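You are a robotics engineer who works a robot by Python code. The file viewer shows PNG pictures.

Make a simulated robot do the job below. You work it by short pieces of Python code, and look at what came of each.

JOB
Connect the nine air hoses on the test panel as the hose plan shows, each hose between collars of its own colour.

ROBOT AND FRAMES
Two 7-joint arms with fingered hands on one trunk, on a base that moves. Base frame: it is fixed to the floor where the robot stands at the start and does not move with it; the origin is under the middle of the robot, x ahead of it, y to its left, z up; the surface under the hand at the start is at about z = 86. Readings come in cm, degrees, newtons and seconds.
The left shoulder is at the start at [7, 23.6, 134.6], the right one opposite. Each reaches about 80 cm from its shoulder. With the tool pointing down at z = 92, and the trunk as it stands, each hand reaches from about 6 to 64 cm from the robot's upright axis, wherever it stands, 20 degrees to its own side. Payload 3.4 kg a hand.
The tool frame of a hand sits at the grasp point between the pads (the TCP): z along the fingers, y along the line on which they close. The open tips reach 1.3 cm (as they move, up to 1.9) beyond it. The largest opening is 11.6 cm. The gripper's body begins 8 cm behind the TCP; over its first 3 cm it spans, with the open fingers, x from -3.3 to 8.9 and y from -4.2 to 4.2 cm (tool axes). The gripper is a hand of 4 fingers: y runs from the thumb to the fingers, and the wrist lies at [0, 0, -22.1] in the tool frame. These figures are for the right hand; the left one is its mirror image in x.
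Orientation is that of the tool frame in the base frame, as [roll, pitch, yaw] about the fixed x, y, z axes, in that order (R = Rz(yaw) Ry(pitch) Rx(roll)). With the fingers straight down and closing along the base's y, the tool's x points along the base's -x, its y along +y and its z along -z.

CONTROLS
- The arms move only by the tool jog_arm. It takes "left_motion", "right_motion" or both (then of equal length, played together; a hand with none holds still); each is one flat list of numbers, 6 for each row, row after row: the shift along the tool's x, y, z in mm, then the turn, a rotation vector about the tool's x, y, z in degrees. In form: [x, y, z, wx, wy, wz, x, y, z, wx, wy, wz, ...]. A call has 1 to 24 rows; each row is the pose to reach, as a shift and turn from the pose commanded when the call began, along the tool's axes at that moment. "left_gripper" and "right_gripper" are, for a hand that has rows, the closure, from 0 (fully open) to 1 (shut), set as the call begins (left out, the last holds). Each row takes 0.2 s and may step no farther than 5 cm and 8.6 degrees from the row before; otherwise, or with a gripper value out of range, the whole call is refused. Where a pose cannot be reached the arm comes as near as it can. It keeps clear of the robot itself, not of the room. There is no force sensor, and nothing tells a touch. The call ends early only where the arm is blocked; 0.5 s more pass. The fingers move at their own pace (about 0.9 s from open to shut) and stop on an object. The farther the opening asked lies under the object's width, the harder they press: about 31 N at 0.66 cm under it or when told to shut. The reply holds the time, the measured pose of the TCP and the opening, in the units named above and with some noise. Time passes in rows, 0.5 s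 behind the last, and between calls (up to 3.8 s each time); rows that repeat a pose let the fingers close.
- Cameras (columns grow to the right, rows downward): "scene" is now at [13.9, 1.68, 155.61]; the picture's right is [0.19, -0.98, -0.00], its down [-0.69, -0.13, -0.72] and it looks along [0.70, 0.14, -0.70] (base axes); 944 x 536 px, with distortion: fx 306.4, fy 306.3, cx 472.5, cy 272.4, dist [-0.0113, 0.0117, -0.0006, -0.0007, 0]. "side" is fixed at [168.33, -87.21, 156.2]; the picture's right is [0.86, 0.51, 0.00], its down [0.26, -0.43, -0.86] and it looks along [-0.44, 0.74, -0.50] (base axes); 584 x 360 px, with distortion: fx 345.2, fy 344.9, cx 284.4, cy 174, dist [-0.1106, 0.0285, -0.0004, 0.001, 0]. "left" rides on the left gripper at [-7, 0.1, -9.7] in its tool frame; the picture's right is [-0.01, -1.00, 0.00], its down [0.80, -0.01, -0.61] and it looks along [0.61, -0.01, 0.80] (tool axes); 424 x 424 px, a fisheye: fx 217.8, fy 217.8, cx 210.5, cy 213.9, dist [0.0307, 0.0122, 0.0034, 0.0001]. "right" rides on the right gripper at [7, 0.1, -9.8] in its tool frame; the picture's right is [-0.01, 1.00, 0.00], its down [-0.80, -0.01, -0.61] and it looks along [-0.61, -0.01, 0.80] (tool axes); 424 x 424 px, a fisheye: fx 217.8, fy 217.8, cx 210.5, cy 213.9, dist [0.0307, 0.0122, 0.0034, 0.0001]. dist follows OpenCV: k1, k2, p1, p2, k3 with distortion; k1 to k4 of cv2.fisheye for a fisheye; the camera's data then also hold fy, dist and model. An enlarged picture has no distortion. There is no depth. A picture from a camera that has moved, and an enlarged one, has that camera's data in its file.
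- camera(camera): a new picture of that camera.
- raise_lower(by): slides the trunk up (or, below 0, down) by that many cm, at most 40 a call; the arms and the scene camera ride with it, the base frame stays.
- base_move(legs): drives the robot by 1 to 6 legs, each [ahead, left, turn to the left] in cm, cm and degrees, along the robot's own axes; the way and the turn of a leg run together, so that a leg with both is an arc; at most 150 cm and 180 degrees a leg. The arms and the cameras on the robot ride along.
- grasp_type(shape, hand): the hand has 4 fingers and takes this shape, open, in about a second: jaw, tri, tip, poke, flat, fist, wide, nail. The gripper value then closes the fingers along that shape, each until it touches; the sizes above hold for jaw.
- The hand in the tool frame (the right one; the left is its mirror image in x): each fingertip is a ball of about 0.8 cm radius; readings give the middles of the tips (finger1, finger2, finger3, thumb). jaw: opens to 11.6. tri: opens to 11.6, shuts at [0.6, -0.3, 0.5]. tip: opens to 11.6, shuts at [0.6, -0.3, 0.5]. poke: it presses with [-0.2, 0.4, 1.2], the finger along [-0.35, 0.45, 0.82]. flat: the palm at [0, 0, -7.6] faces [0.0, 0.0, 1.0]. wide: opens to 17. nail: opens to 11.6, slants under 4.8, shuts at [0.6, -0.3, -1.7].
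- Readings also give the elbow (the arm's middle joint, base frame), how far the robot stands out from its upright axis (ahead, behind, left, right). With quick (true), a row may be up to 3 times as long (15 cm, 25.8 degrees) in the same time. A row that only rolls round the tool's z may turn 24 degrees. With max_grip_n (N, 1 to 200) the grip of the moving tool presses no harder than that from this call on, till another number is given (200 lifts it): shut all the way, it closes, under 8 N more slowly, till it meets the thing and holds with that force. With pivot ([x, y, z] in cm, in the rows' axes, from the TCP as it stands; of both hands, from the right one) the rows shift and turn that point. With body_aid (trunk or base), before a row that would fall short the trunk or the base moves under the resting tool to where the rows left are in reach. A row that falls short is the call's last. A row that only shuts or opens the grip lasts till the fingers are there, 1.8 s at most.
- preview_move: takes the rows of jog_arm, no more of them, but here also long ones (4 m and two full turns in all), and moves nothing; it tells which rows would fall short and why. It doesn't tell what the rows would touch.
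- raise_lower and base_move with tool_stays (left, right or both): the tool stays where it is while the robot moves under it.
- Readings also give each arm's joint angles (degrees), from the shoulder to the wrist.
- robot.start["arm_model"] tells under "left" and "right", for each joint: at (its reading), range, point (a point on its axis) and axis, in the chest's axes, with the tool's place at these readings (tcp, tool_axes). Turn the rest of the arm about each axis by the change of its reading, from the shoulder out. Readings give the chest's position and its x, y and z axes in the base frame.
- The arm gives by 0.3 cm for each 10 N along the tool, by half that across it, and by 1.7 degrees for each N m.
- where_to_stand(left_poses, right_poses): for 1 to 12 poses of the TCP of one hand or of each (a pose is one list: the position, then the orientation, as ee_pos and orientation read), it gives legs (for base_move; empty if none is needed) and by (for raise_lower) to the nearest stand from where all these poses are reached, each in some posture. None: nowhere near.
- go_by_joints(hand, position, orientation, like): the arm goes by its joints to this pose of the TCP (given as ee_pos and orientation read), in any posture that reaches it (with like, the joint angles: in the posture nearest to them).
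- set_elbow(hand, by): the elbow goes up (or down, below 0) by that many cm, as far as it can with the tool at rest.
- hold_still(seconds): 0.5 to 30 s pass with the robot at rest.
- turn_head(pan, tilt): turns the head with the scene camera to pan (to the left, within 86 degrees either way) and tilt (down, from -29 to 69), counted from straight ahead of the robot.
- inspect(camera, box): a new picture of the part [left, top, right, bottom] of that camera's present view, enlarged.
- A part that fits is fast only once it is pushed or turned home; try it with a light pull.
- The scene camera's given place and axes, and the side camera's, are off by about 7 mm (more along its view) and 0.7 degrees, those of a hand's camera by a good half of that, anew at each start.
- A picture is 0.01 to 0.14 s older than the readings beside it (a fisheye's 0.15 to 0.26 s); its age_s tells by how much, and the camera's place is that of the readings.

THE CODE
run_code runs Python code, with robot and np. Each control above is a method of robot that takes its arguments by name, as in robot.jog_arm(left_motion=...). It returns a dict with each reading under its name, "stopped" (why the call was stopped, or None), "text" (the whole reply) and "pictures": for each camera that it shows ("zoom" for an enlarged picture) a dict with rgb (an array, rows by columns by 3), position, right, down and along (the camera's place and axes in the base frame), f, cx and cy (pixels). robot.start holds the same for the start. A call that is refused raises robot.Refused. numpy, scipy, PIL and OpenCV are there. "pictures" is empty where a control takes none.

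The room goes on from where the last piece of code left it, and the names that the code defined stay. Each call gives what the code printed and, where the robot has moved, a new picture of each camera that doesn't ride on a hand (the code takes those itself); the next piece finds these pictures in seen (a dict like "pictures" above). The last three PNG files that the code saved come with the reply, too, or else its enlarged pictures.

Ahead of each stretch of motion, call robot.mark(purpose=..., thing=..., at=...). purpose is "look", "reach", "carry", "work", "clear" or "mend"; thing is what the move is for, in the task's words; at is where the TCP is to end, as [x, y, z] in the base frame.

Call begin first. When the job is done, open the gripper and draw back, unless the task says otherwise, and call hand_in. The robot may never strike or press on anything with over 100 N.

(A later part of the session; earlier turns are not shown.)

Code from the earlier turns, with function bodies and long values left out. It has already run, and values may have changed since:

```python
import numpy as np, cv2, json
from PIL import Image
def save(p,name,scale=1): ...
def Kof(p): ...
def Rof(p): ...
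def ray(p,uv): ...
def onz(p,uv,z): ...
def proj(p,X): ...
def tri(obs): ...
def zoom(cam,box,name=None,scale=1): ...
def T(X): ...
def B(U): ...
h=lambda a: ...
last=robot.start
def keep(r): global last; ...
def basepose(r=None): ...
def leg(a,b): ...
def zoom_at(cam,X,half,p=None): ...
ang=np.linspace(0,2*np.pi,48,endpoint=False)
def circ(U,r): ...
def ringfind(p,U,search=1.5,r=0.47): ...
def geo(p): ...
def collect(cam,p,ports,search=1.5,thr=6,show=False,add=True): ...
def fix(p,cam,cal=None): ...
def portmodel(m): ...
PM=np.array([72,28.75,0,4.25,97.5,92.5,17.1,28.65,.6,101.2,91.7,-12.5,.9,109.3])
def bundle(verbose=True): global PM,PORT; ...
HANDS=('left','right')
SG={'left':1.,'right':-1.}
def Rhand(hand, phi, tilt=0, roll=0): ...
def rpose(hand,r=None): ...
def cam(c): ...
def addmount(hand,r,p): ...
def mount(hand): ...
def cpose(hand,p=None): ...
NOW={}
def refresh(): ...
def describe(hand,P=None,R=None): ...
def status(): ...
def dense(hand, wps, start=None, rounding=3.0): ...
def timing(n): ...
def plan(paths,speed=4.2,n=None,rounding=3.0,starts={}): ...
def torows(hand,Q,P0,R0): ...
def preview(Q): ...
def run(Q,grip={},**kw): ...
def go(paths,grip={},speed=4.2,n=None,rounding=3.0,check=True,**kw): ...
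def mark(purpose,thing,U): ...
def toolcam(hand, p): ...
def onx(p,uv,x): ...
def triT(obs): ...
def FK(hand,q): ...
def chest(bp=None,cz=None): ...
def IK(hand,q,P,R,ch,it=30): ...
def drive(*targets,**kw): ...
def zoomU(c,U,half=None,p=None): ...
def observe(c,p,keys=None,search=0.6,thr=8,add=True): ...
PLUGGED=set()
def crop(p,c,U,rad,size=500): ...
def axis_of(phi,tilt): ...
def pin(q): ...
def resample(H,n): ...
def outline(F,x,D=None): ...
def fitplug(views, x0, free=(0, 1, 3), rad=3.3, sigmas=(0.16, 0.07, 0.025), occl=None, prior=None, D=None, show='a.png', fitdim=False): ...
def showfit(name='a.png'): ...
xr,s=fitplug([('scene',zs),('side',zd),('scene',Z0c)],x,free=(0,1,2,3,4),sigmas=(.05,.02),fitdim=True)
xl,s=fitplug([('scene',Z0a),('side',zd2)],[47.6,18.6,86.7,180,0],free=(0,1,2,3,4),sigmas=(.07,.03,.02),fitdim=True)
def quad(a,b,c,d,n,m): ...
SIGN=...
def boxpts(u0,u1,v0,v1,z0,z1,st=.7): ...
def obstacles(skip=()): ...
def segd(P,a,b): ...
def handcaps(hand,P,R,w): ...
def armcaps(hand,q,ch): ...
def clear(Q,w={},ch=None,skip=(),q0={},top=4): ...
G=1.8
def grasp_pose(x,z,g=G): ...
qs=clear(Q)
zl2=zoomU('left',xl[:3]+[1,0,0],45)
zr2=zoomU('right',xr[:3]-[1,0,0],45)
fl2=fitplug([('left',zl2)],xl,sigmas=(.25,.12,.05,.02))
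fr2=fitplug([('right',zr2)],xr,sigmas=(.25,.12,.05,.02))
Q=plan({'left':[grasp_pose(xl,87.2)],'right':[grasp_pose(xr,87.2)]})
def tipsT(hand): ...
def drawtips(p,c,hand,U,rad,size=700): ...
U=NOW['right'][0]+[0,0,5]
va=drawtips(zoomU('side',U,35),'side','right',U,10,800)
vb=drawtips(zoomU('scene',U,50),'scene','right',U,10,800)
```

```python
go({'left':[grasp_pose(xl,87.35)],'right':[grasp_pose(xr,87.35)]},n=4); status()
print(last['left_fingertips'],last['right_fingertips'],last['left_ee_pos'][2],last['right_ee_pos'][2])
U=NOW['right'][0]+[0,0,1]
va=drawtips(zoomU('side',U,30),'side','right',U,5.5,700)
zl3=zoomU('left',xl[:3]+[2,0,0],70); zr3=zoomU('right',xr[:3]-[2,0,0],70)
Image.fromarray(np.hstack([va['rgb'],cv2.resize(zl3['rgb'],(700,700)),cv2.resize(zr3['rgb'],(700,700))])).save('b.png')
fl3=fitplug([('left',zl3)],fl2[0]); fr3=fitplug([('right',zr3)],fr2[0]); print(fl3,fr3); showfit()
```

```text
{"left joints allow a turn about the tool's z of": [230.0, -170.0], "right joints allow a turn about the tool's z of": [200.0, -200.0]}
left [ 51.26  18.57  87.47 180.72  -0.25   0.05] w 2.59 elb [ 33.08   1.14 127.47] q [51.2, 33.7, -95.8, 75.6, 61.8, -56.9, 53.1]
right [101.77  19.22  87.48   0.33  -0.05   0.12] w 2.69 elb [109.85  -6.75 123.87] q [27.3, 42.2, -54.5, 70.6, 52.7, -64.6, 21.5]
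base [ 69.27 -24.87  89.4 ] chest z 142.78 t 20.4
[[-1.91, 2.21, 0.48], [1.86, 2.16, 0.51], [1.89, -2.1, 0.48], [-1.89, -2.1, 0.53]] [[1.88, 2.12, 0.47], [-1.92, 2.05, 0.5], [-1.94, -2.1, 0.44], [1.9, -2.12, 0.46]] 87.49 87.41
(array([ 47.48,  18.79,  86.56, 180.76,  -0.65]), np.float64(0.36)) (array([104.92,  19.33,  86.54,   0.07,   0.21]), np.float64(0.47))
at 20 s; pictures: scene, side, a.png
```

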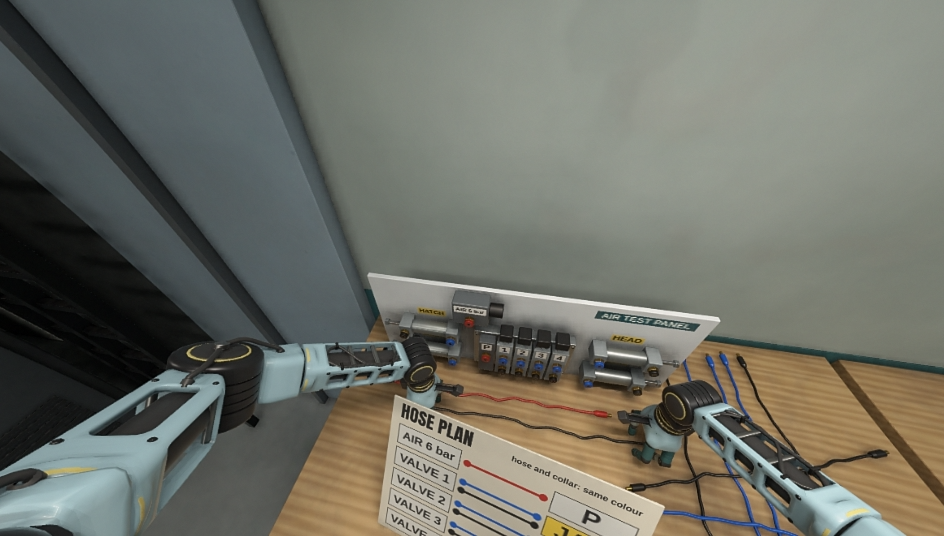

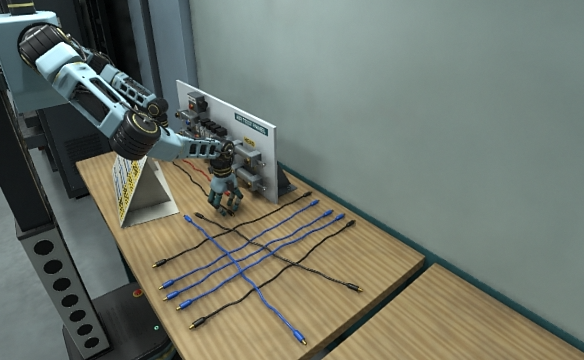

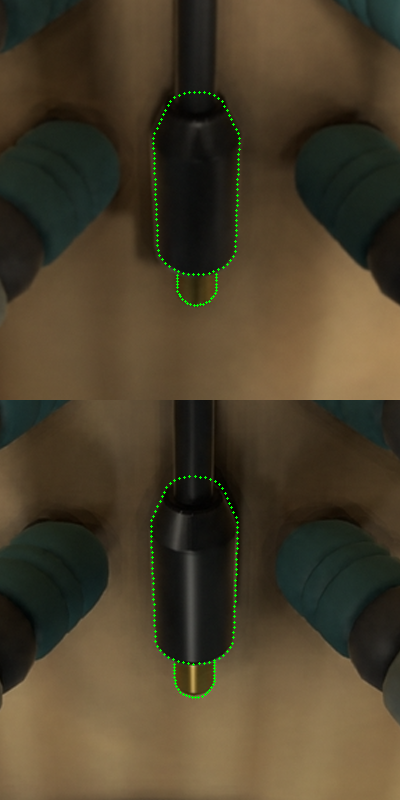

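```python
Image.fromarray(va['rgb']).save('b.png')
Image.fromarray(np.hstack([cv2.resize(zl3['rgb'],(700,700)),cv2.resize(zr3['rgb'],(700,700))])).save('c.png')
```

```text
at 20 s; pictures: b.png, c.png
```

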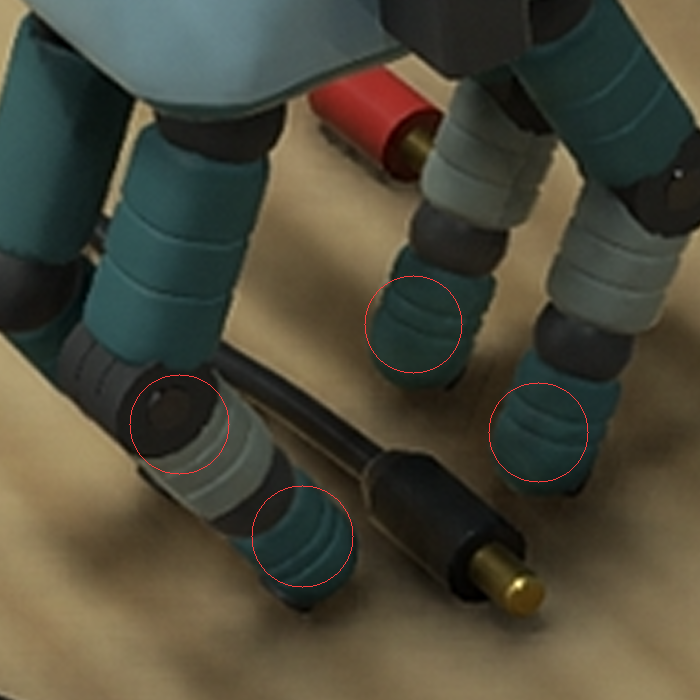

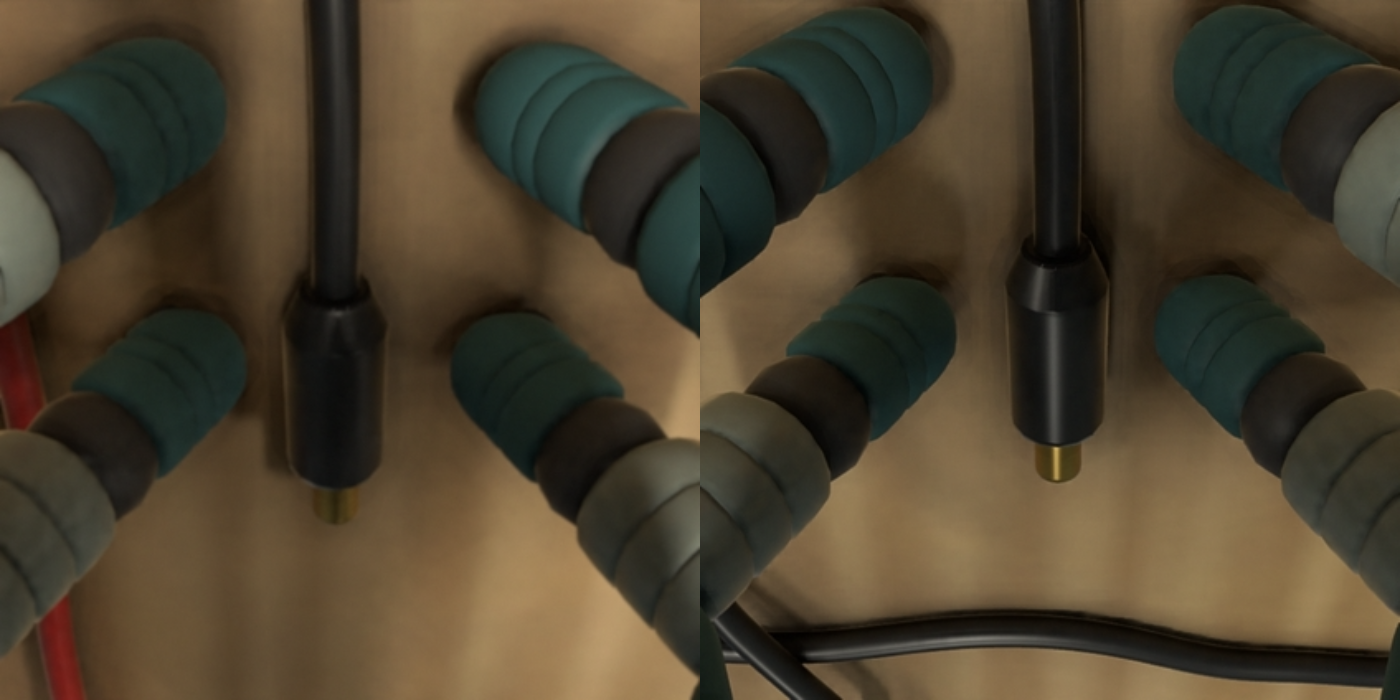

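```python
def nudge(d,grip={},n=1,**kw):
    # d: hand -> world shift (cm) or (shift, rotvec deg, pivot); relative to the commanded pose
    a={}
    for h_,v in d.items():
        P,R=NOW[h_]; v=np.array(v,float); rows=[]
        V=v if v.ndim==2 else np.outer(np.arange(1,n+1)/n,v)
        for x in V:
            x=np.r_[x,np.zeros(6-len(x))]; rows+=list(R.T@x[:3]*10)+list(R.T@x[3:])
        a[h_+'_motion']=[round(float(t),3) for t in rows]
    a.update({h_+'_gripper':float(g) for h_,g in grip.items()})
    r=keep(robot.jog_arm(**a,**kw)); extra=[k for k in r if k not in robot.start and 'allow a turn' not in k]
    if extra: print({k:r[k] for k in extra})
    refresh(); return r
nudge({'left':[0,0,-.1],'right':[0,0,-.1]},grip={'left':1,'right':1},n=3); status()
print(last['left_fingertips'],last['right_fingertips'])
def handview(name='c.png'):
    Z={h_:zoom(h_,[140,140,285,285]) for h_ in HANDS}
    Image.fromarray(np.hstack([cv2.resize(Z[h_]['rgb'],(700,700),interpolation=cv2.INTER_CUBIC) for h_ in HANDS])).save(name); return Z
Z=handview()
U=NOW['right'][0]+[0,0,1]
Image.fromarray(crop(zoomU('side',U,30),'side',U,5.5,700)['rgb']).save('b.png')
```

```text
left [ 51.3   18.74  87.4  180.75  -0.36  -0.02] w 0.03 elb [ 33.18   1.23 127.27] q [51.1, 32.9, -95.5, 74.3, 62.3, -56.8, 52.5]
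right [101.68  19.11  87.64   0.35  -0.17   0.04] w 0.01 elb [109.66  -6.72 124.21] q [27.5, 42.1, -54.4, 70.3, 52.9, -64.7, 21.2]
base [ 69.27 -24.87  89.4 ] chest z 142.7 t 22.3
[[-1.91, 0.85, 0.53], [1.9, 1.1, 0.42], [1.83, -1.08, 0.42], [-1.83, -0.3, 0.46]] [[1.88, 0.81, 0.53], [-1.9, 1.1, 0.41], [-1.93, -0.72, 0.24], [1.89, -0.64, 0.62]]
at 22 s; pictures: scene, side, c.png, b.png
```

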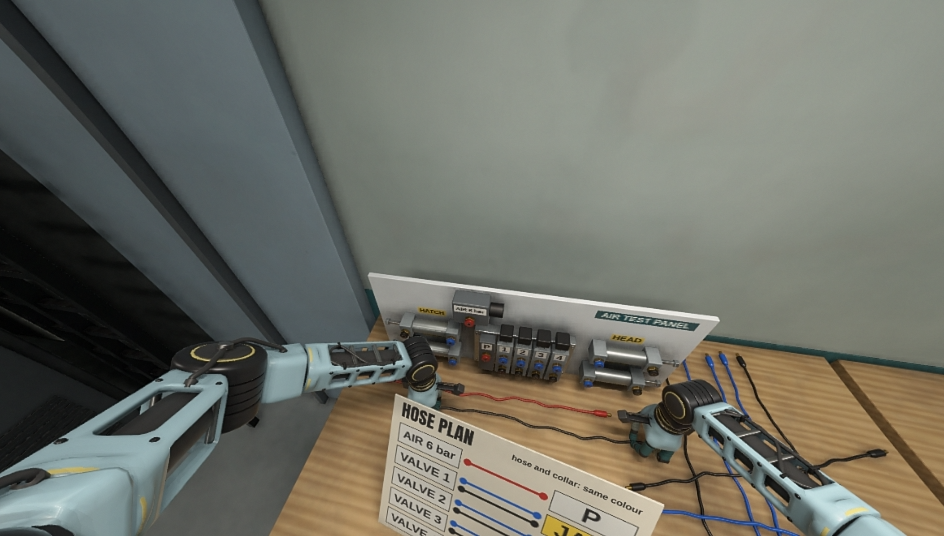

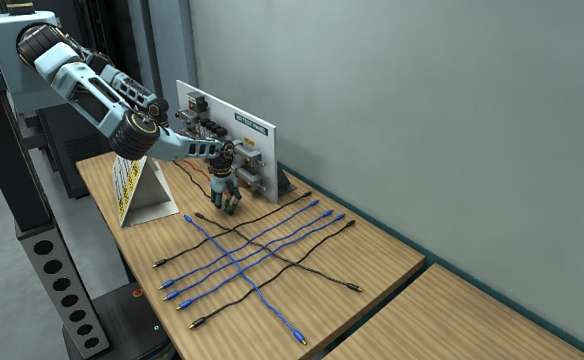

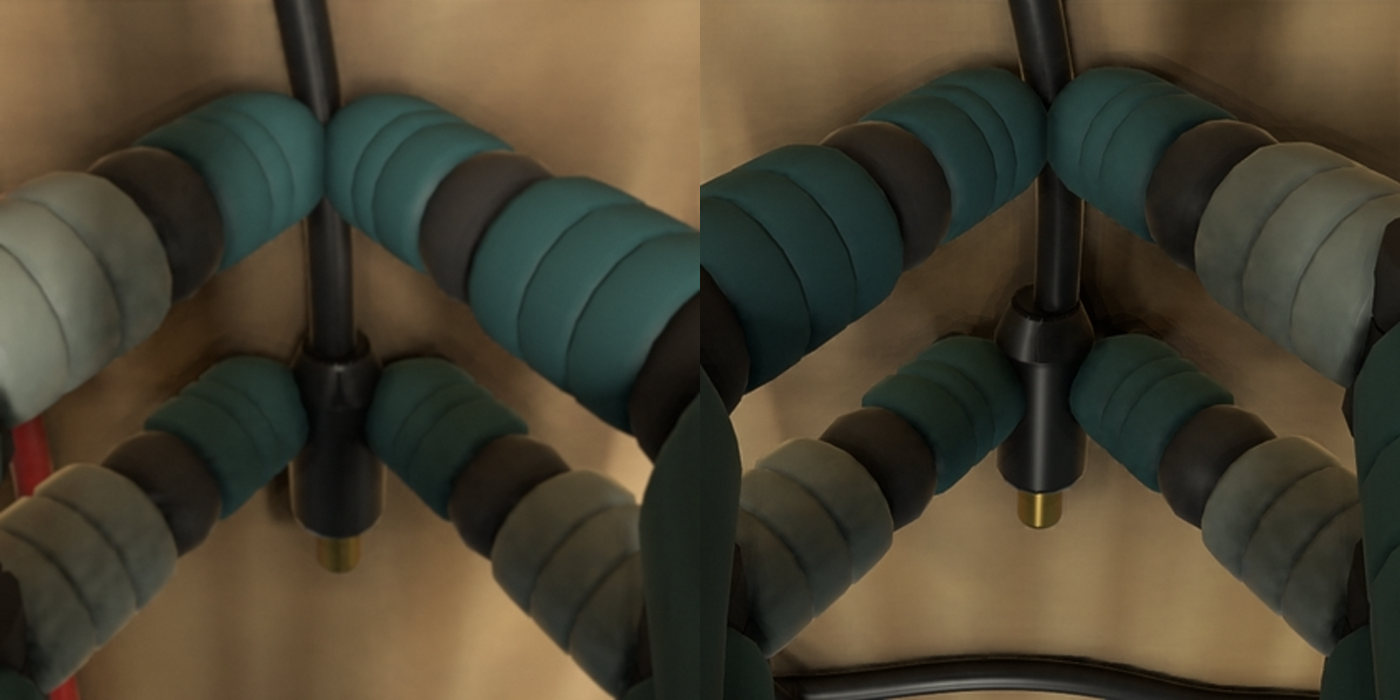

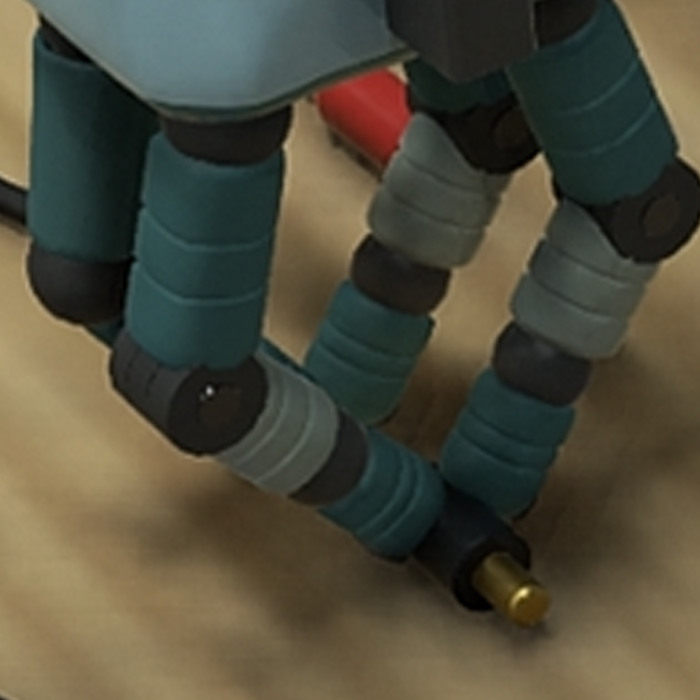

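```python
mark('mend','black hose',grasp_pose(xl,87.0))
nudge({'left':[[0,0,0],[0,0,0],[0,0,-.2],[0,0,-.4]],'right':[[0,0,0],[0,0,0],[0,0,-.2],[0,0,-.4]]},grip={'left':.82,'right':.82}); status()
print(last['left_fingertips'],last['right_fingertips'],last['left_ee_pos'][2],last['right_ee_pos'][2])
Z=handview()
U=NOW['right'][0]+[0,0,1]
Image.fromarray(crop(zoomU('side',U,30),'side',U,5.5,700)['rgb']).save('b.png')
```

```text
left [ 51.43  18.75  87.33 180.74  -0.28  -0.19] w 2.06 elb [ 33.36   1.29 127.38] q [51.0, 32.6, -95.5, 73.7, 62.1, -56.7, 52.3]
right [101.75  19.12  87.31   0.4    0.13   0.24] w 1.7 elb [109.31  -6.45 124.17] q [27.5, 41.6, -54.6, 69.6, 52.4, -64.2, 21.3]
base [ 69.27 -24.87  89.4 ] chest z 142.75 t 24.5
[[-1.95, 1.79, 0.49], [1.87, 1.66, 0.38], [1.93, -1.66, 0.39], [-1.89, -1.83, 0.4]] [[1.95, 1.14, 0.31], [-1.87, 1.21, 0.34], [-1.88, -1.29, 0.31], [1.82, -1.29, 0.35]] 87.35 87.28
at 25 s; pictures: scene, side, c.png, b.png
```

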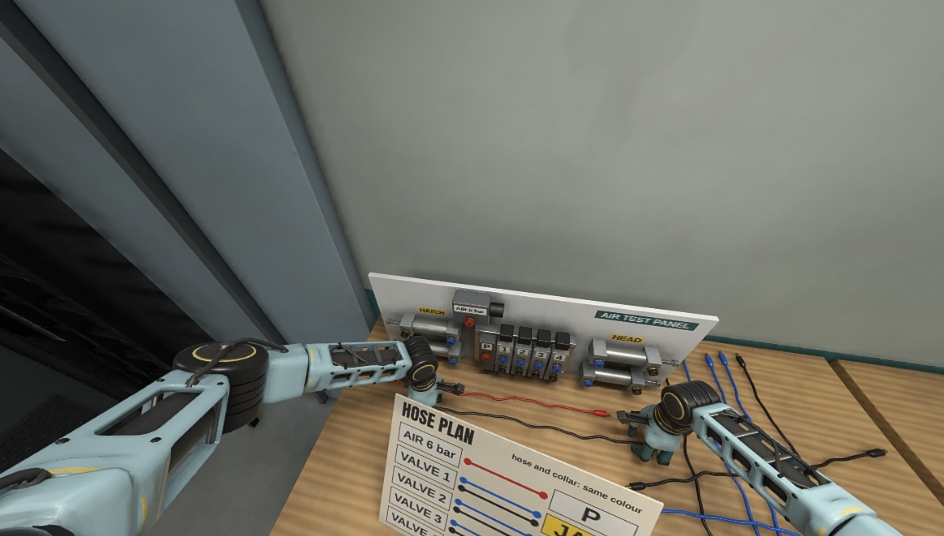

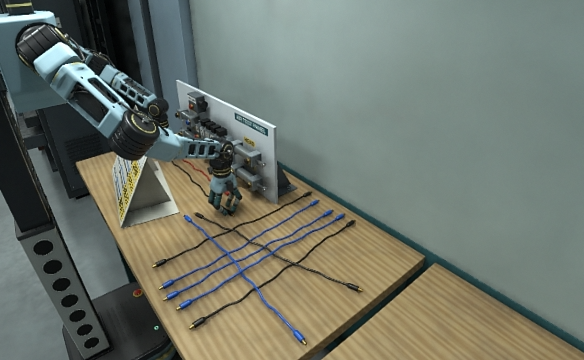

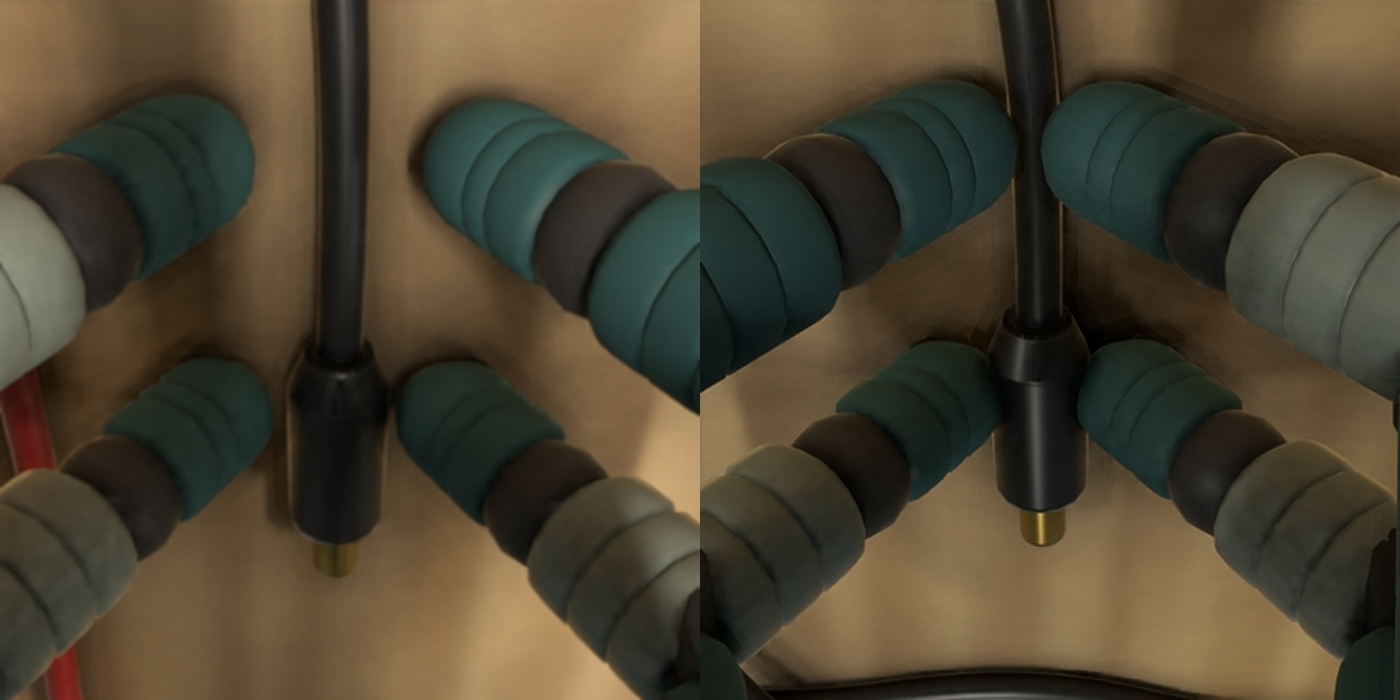

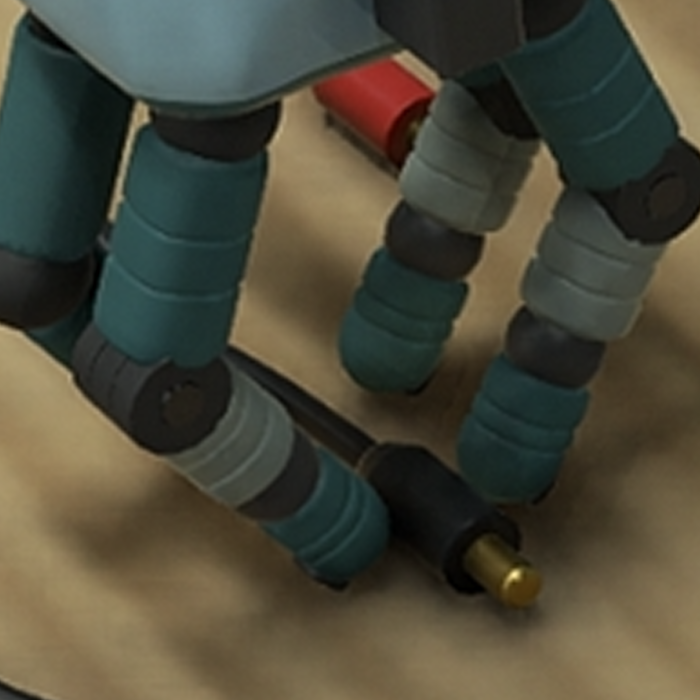

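```python
Z=handview()
for h_ in HANDS: print(describe(h_,*cpose(h_)))
U=NOW['right'][0]+[0,0,1]
Image.fromarray(crop(zoomU('side',U,30),'side',U,5.5,700)['rgb']).save('b.png')
```

```text
[ 51.43  18.75  87.34 180.73  -0.25  -0.2 ]
[101.69  19.14  87.32   0.34  -0.11   0.31]
at 25 s; pictures: c.png, b.png
```

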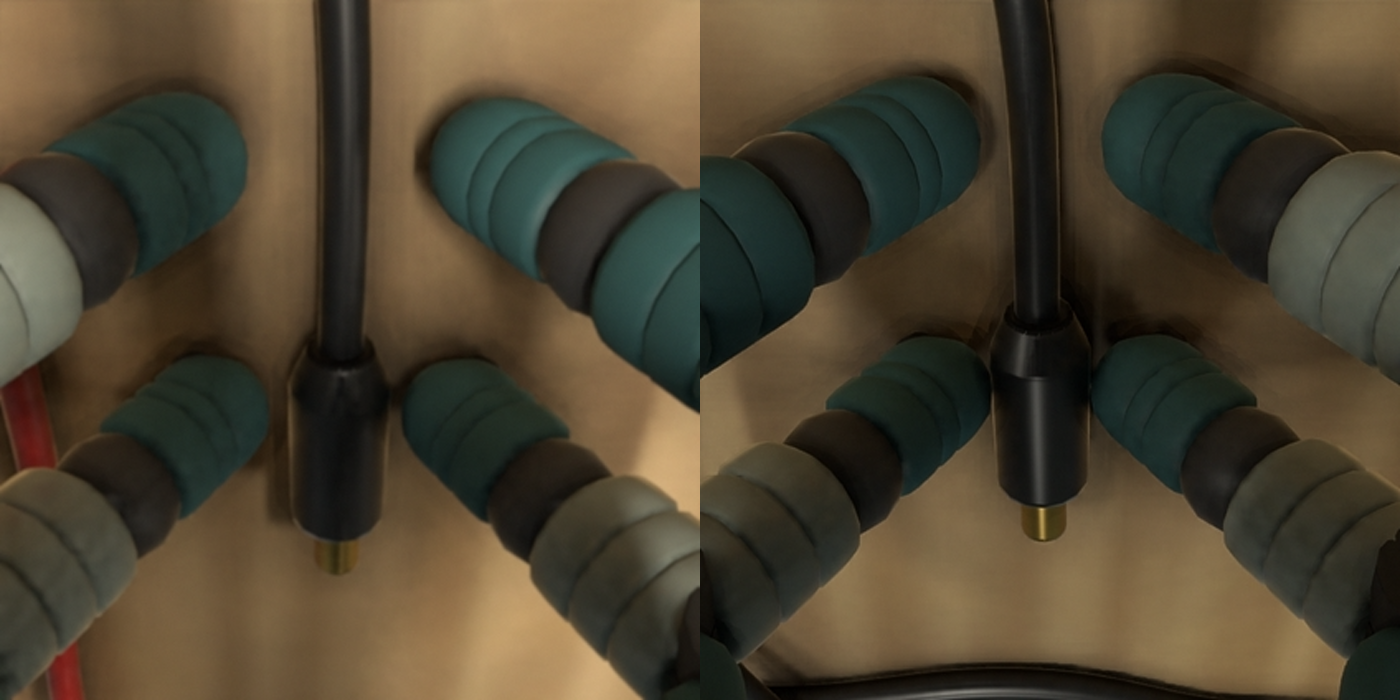

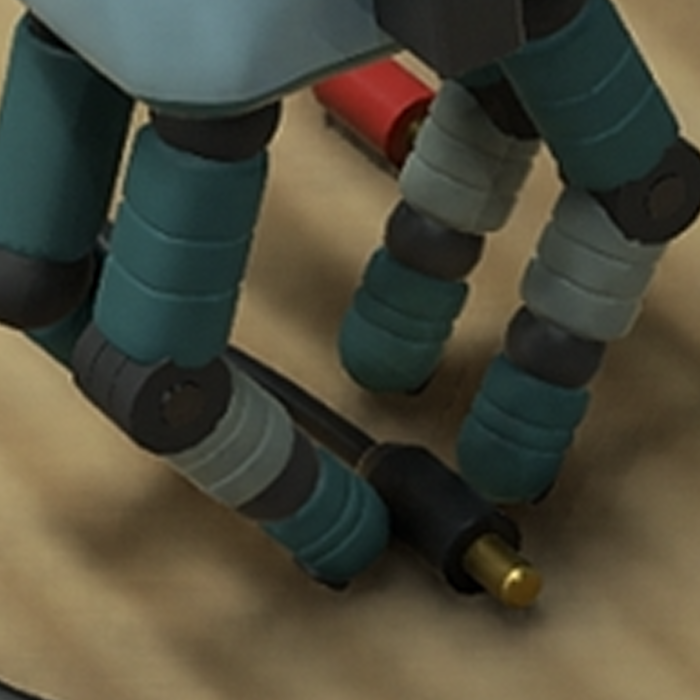

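```python
mark('reach','black hose',NOW['left'][0])
nudge({'left':[0,0,0],'right':[0,0,0]},grip={'left':1,'right':1},n=1,max_grip_n=15); status()
print(last['left_fingertips'],last['right_fingertips'],last['left_ee_pos'][2],last['right_ee_pos'][2])
Z=handview()
U=NOW['right'][0]+[0,0,1]
Image.fromarray(crop(zoomU('side',U,30),'side',U,5.5,700)['rgb']).save('b.png')
```

```text
left [ 51.42  18.77  87.37 180.66  -0.36  -0.3 ] w 0.69 elb [ 33.36   1.29 127.38] q [51.1, 32.7, -95.5, 73.9, 62.1, -56.7, 52.3]
right [101.81  19.27  87.4    0.57   0.18   0.59] w 0.57 elb [109.59  -6.87 124.26] q [27.6, 41.8, -54.5, 69.9, 52.3, -64.2, 21.2]
base [ 69.27 -24.87  89.4 ] chest z 142.75 t 25.6
[[-1.87, 1.04, 0.54], [1.96, 1.45, 0.52], [1.92, -1.27, 0.5], [-1.93, -1.09, 0.45]] [[1.93, 1.01, 0.53], [-1.88, 1.61, 0.62], [-1.87, -1.22, 0.61], [1.79, -1.12, 0.59]] 87.4 87.42
at 26 s; pictures: scene, side, c.png, b.png
```

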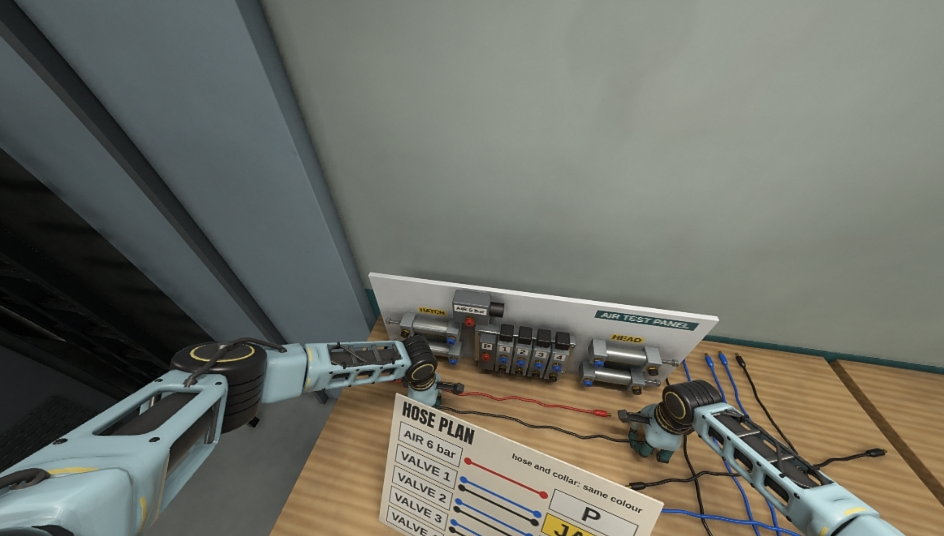

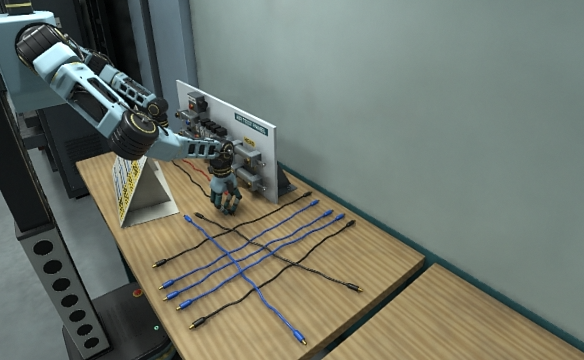

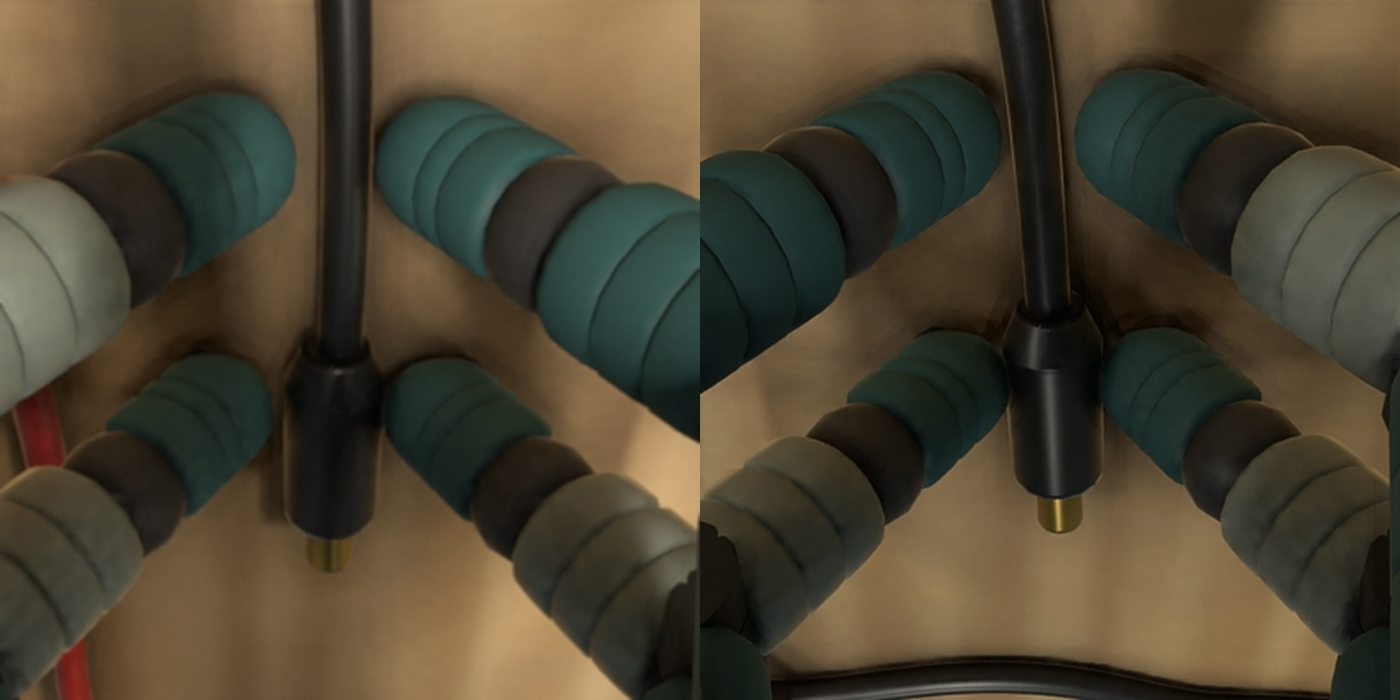

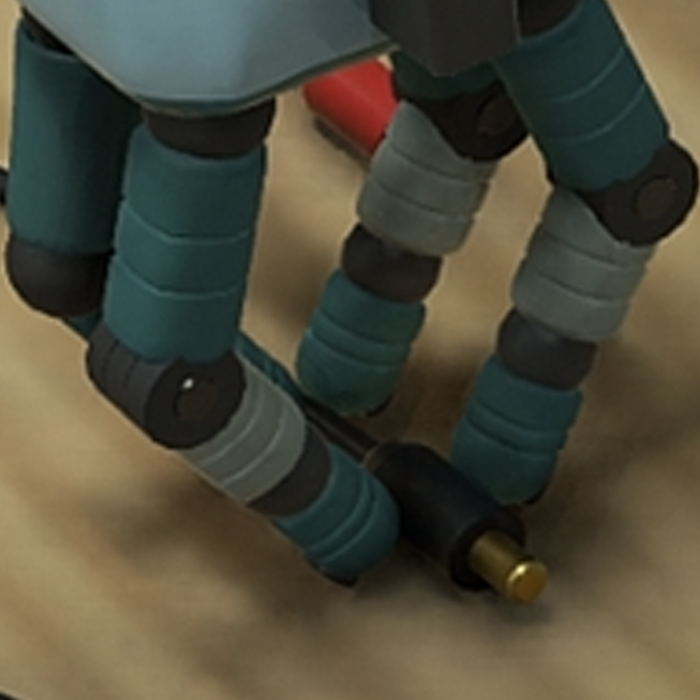

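```python
Z=handview(); refresh(); status()
def port_pose(k,gap,g=G,roll=0):
    # hand pose with plug tip 'gap' cm before the collar face
    P=PORT[k]; off=Rhand('right',90,0,roll)@np.array([0,0,.7])
    return np.r_[P[0]-off[0],P[1]-1.2-gap-g-1.9,P[2]-off[2],90+PM[2],0,roll]
pl,pr=port_pose('1k',2.5),port_pose('JAWk',2.5); print(pl,pr)
paths={'left':[(52,19,93,180),(60,20.5,94.5,140),pl],'right':[(101.5,19.2,93,0),pr]}
Q=plan(paths); clear(Q,w={'left':1.3,'right':1.3}); print(preview(Q))
```

```text
left [ 51.42  18.66  87.55 180.67  -0.76  -0.29] w 0.69 elb [ 33.36   1.29 127.38] q [51.1, 32.7, -95.5, 73.9, 62.1, -56.7, 52.3]
right [101.69  19.1   87.38   0.38  -0.49   0.48] w 0.57 elb [109.59  -6.87 124.26] q [27.6, 41.8, -54.5, 69.9, 52.3, -64.2, 21.2]
base [ 69.27 -24.87  89.4 ] chest z 142.75 t 25.6
[68.2  20.26 93.37 90.2   0.    0.  ] [100.97  20.98  92.56  90.2    0.     0.  ]
left/link/P 1.4@7; left/tip/P 1.6@7; left/fore/sign 2.1@0; left/link/1b 2.3@9; left/wrist/sign 3.8@0; left/link/sign 5.0@4; both// 21.1@14 | n 15
every row is in reach
left fingertips at the last pose, as now bent (base frame): [[71.3, -6.3, 91.8], [72.8, -2.8, 92.0], [70.7, -2.1, 92.0], [69.8, -5.8, 91.8]]
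right fingertips at the last pose, as now bent (base frame): [[100.7, -16.3, 91.4], [101.4, -12.5, 91.5], [103.7, -13.3, 91.5], [102.2, -16.8, 91.5]]
at 27 s; pictures: scene, side, c.png
```

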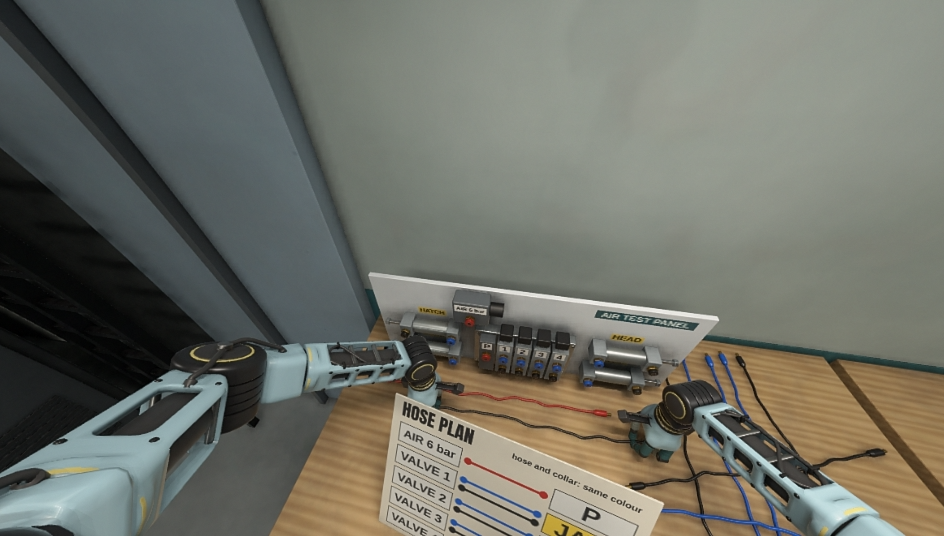

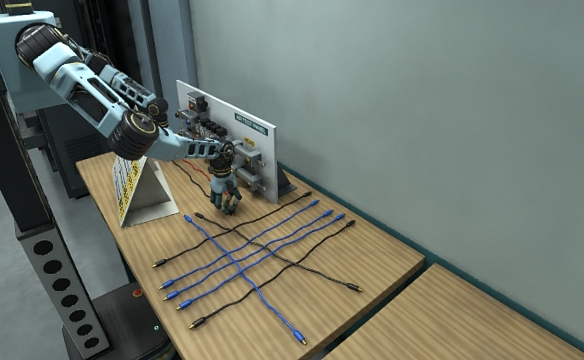

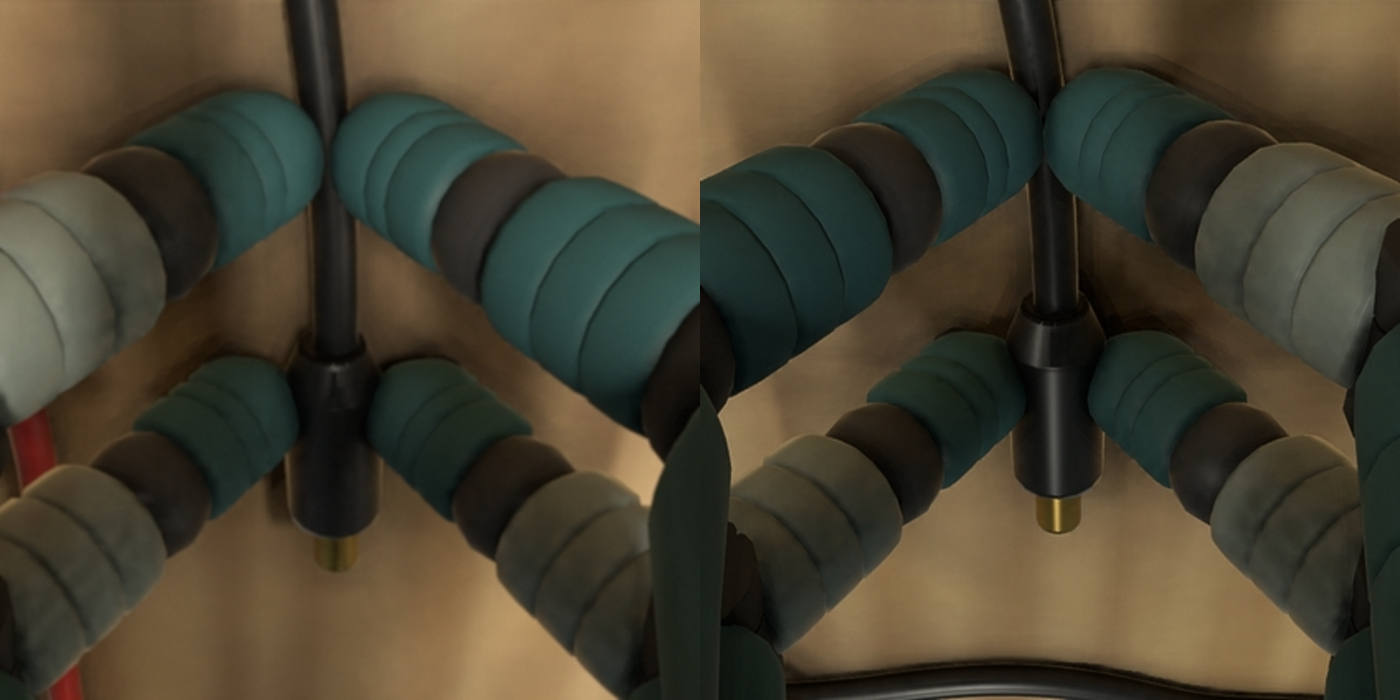

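```python
U=NOW['right'][0]+[0,0,1]
v1=crop(zoomU('side',U,30),'side',U,5.5,700)['rgb']
mark('carry','black hose',(51.4,18.7,91))
nudge({h_:[[0,0,.5],[0,0,1.2],[0,0,2.2],[0,0,3.3],[0,0,4]] for h_ in HANDS}); status()
print(last['left_fingertips'],last['right_fingertips'])
Z=handview()
U=NOW['right'][0]+[0,0,1]
Image.fromarray(np.hstack([v1,crop(zoomU('side',U,30),'side',U,5.5,700)['rgb']])).save('b.png')
```

```text
left [ 51.36  18.79  90.79 180.66  -0.27  -0.07] w 0.0 elb [ 31.71   1.43 128.79] q [55.3, 37.3, -96.4, 83.0, 63.0, -60.5, 55.6]
right [101.69  19.    90.82   0.48   0.01   0.  ] w 0.0 elb [111.51  -7.39 125.56] q [28.4, 47.6, -55.0, 79.5, 54.8, -68.5, 25.2]
base [ 69.27 -24.87  89.4 ] chest z 142.51 t 28.3
[[-1.93, 0.79, 0.68], [1.91, 1.22, 0.45], [1.84, -1.11, 0.44], [-1.85, -0.66, 0.64]] [[1.91, 0.81, 0.59], [-1.88, 1.4, 0.4], [-1.89, -0.96, 0.53], [1.88, -0.83, 0.66]]
at 28 s; pictures: scene, side, c.png, b.png
```

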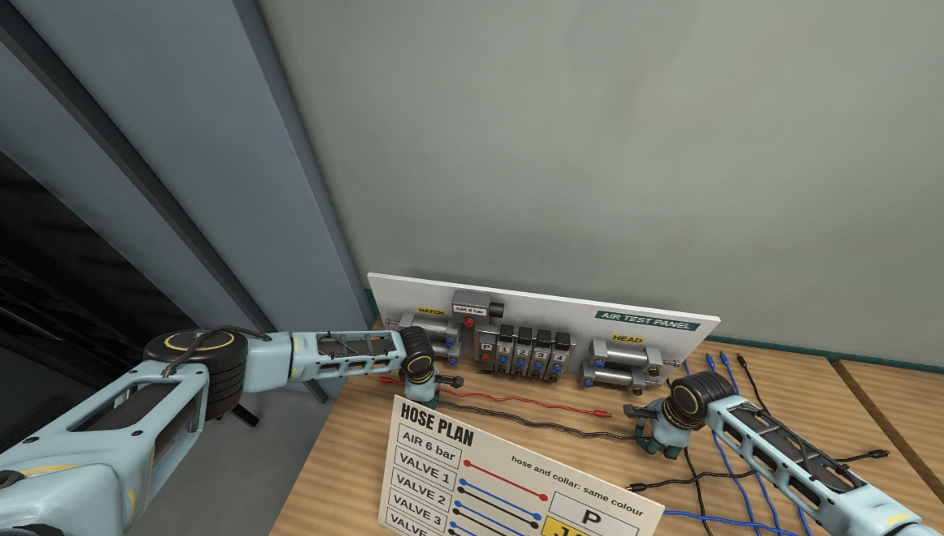

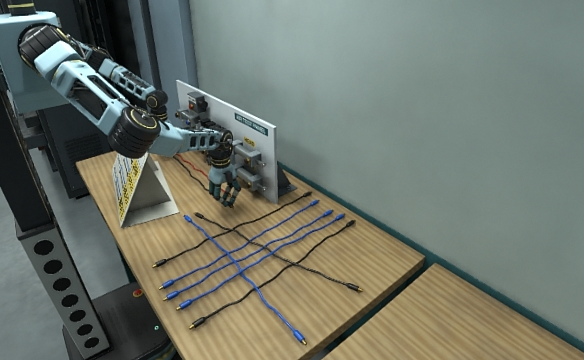

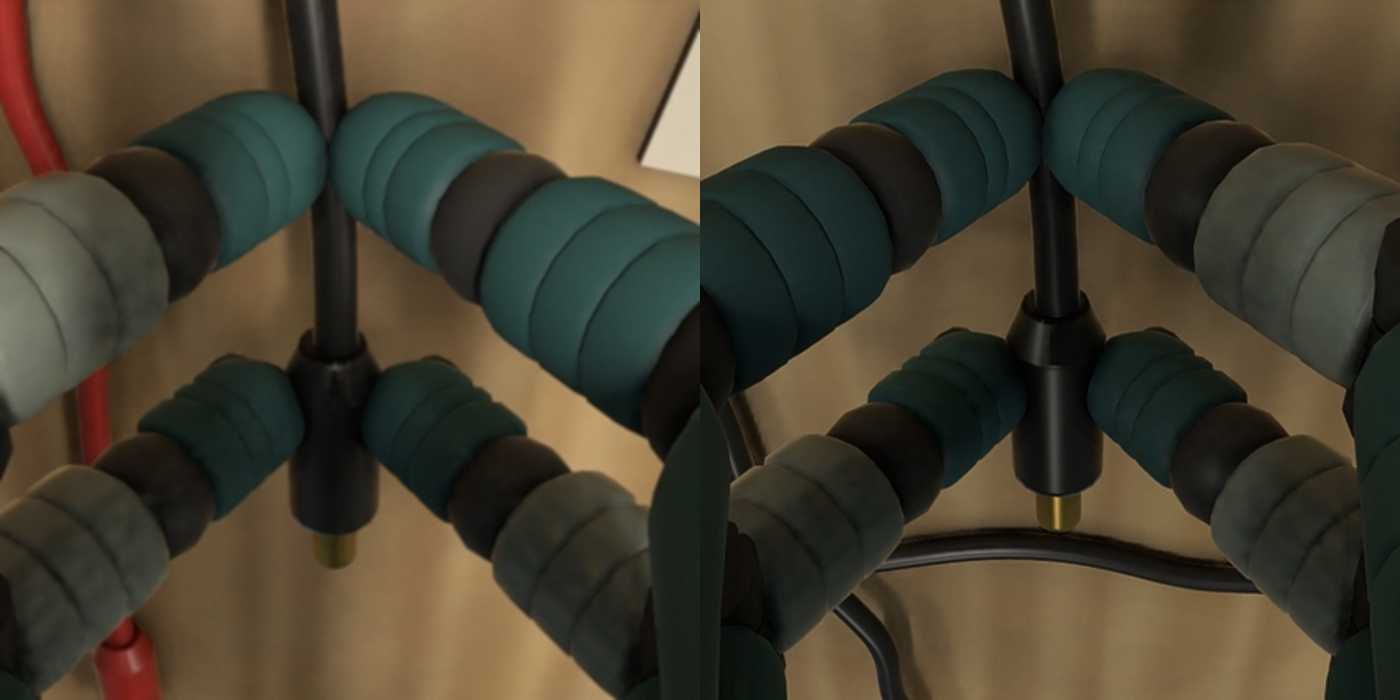

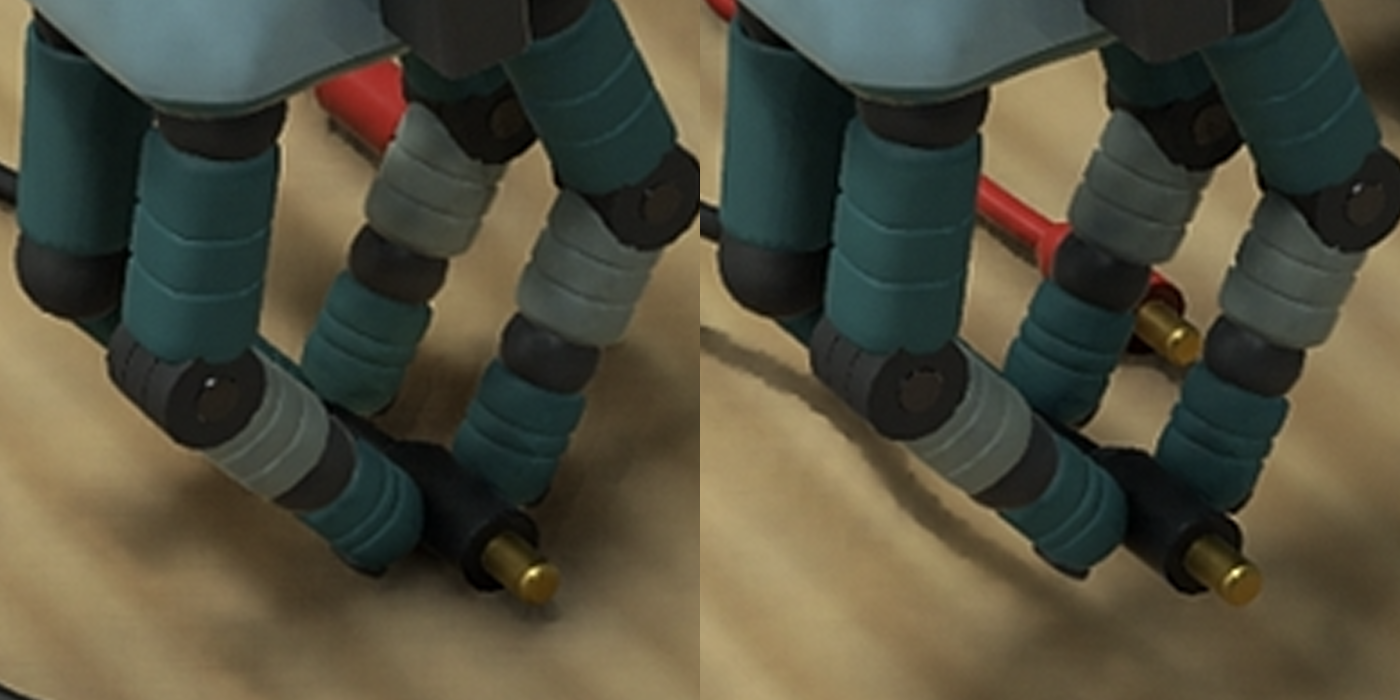

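```python
paths={'left':[(56,19.5,93.4,165),(63,20,93.4,120),pl],'right':[pr]}
Q=plan(paths); clear(Q,w={'left':1.3,'right':1.3})
mark('carry','black hose to valve 1 and JAW',pl)
go(paths); status()
print(last['left_fingertips'],last['right_fingertips'])
Z=handview()
zoom('scene',[420,300,740,480],'b.png')
```

```text
left/link/P 2.3@6; left/tip/P 2.5@6; right/link/JAWk 2.7@4; right/tip/JAWk 2.9@4; left/fore/sign 3.0@0; left/wrist/sign 4.1@0; both// 21.1@13 | n 14
{"left joints allow a turn about the tool's z of": [150.0, -220.0], "right joints allow a turn about the tool's z of": [280.0, -110.0]}
left [68.27 20.46 93.31 90.07 -0.08  0.26] w 0.0 elb [ 45.     6.59 129.61] q [63.0, 7.7, -103.7, 65.1, 70.7, -64.4, -24.3]
right [101.12  21.29  92.56  90.06  -0.17   0.34] w 0.0 elb [111.49  -4.55 127.83] q [38.2, 47.6, -64.8, 77.2, 60.7, -68.1, -63.0]
base [ 69.27 -24.87  89.4 ] chest z 142.64 t 32.1
[[-1.93, 0.79, 0.68], [1.91, 1.22, 0.45], [1.84, -1.11, 0.44], [-1.85, -0.66, 0.64]] [[1.91, 0.81, 0.59], [-1.88, 1.4, 0.4], [-1.83, -0.89, 0.44], [1.88, -0.83, 0.66]]
at 32 s; pictures: scene, side, c.png, b.png
```

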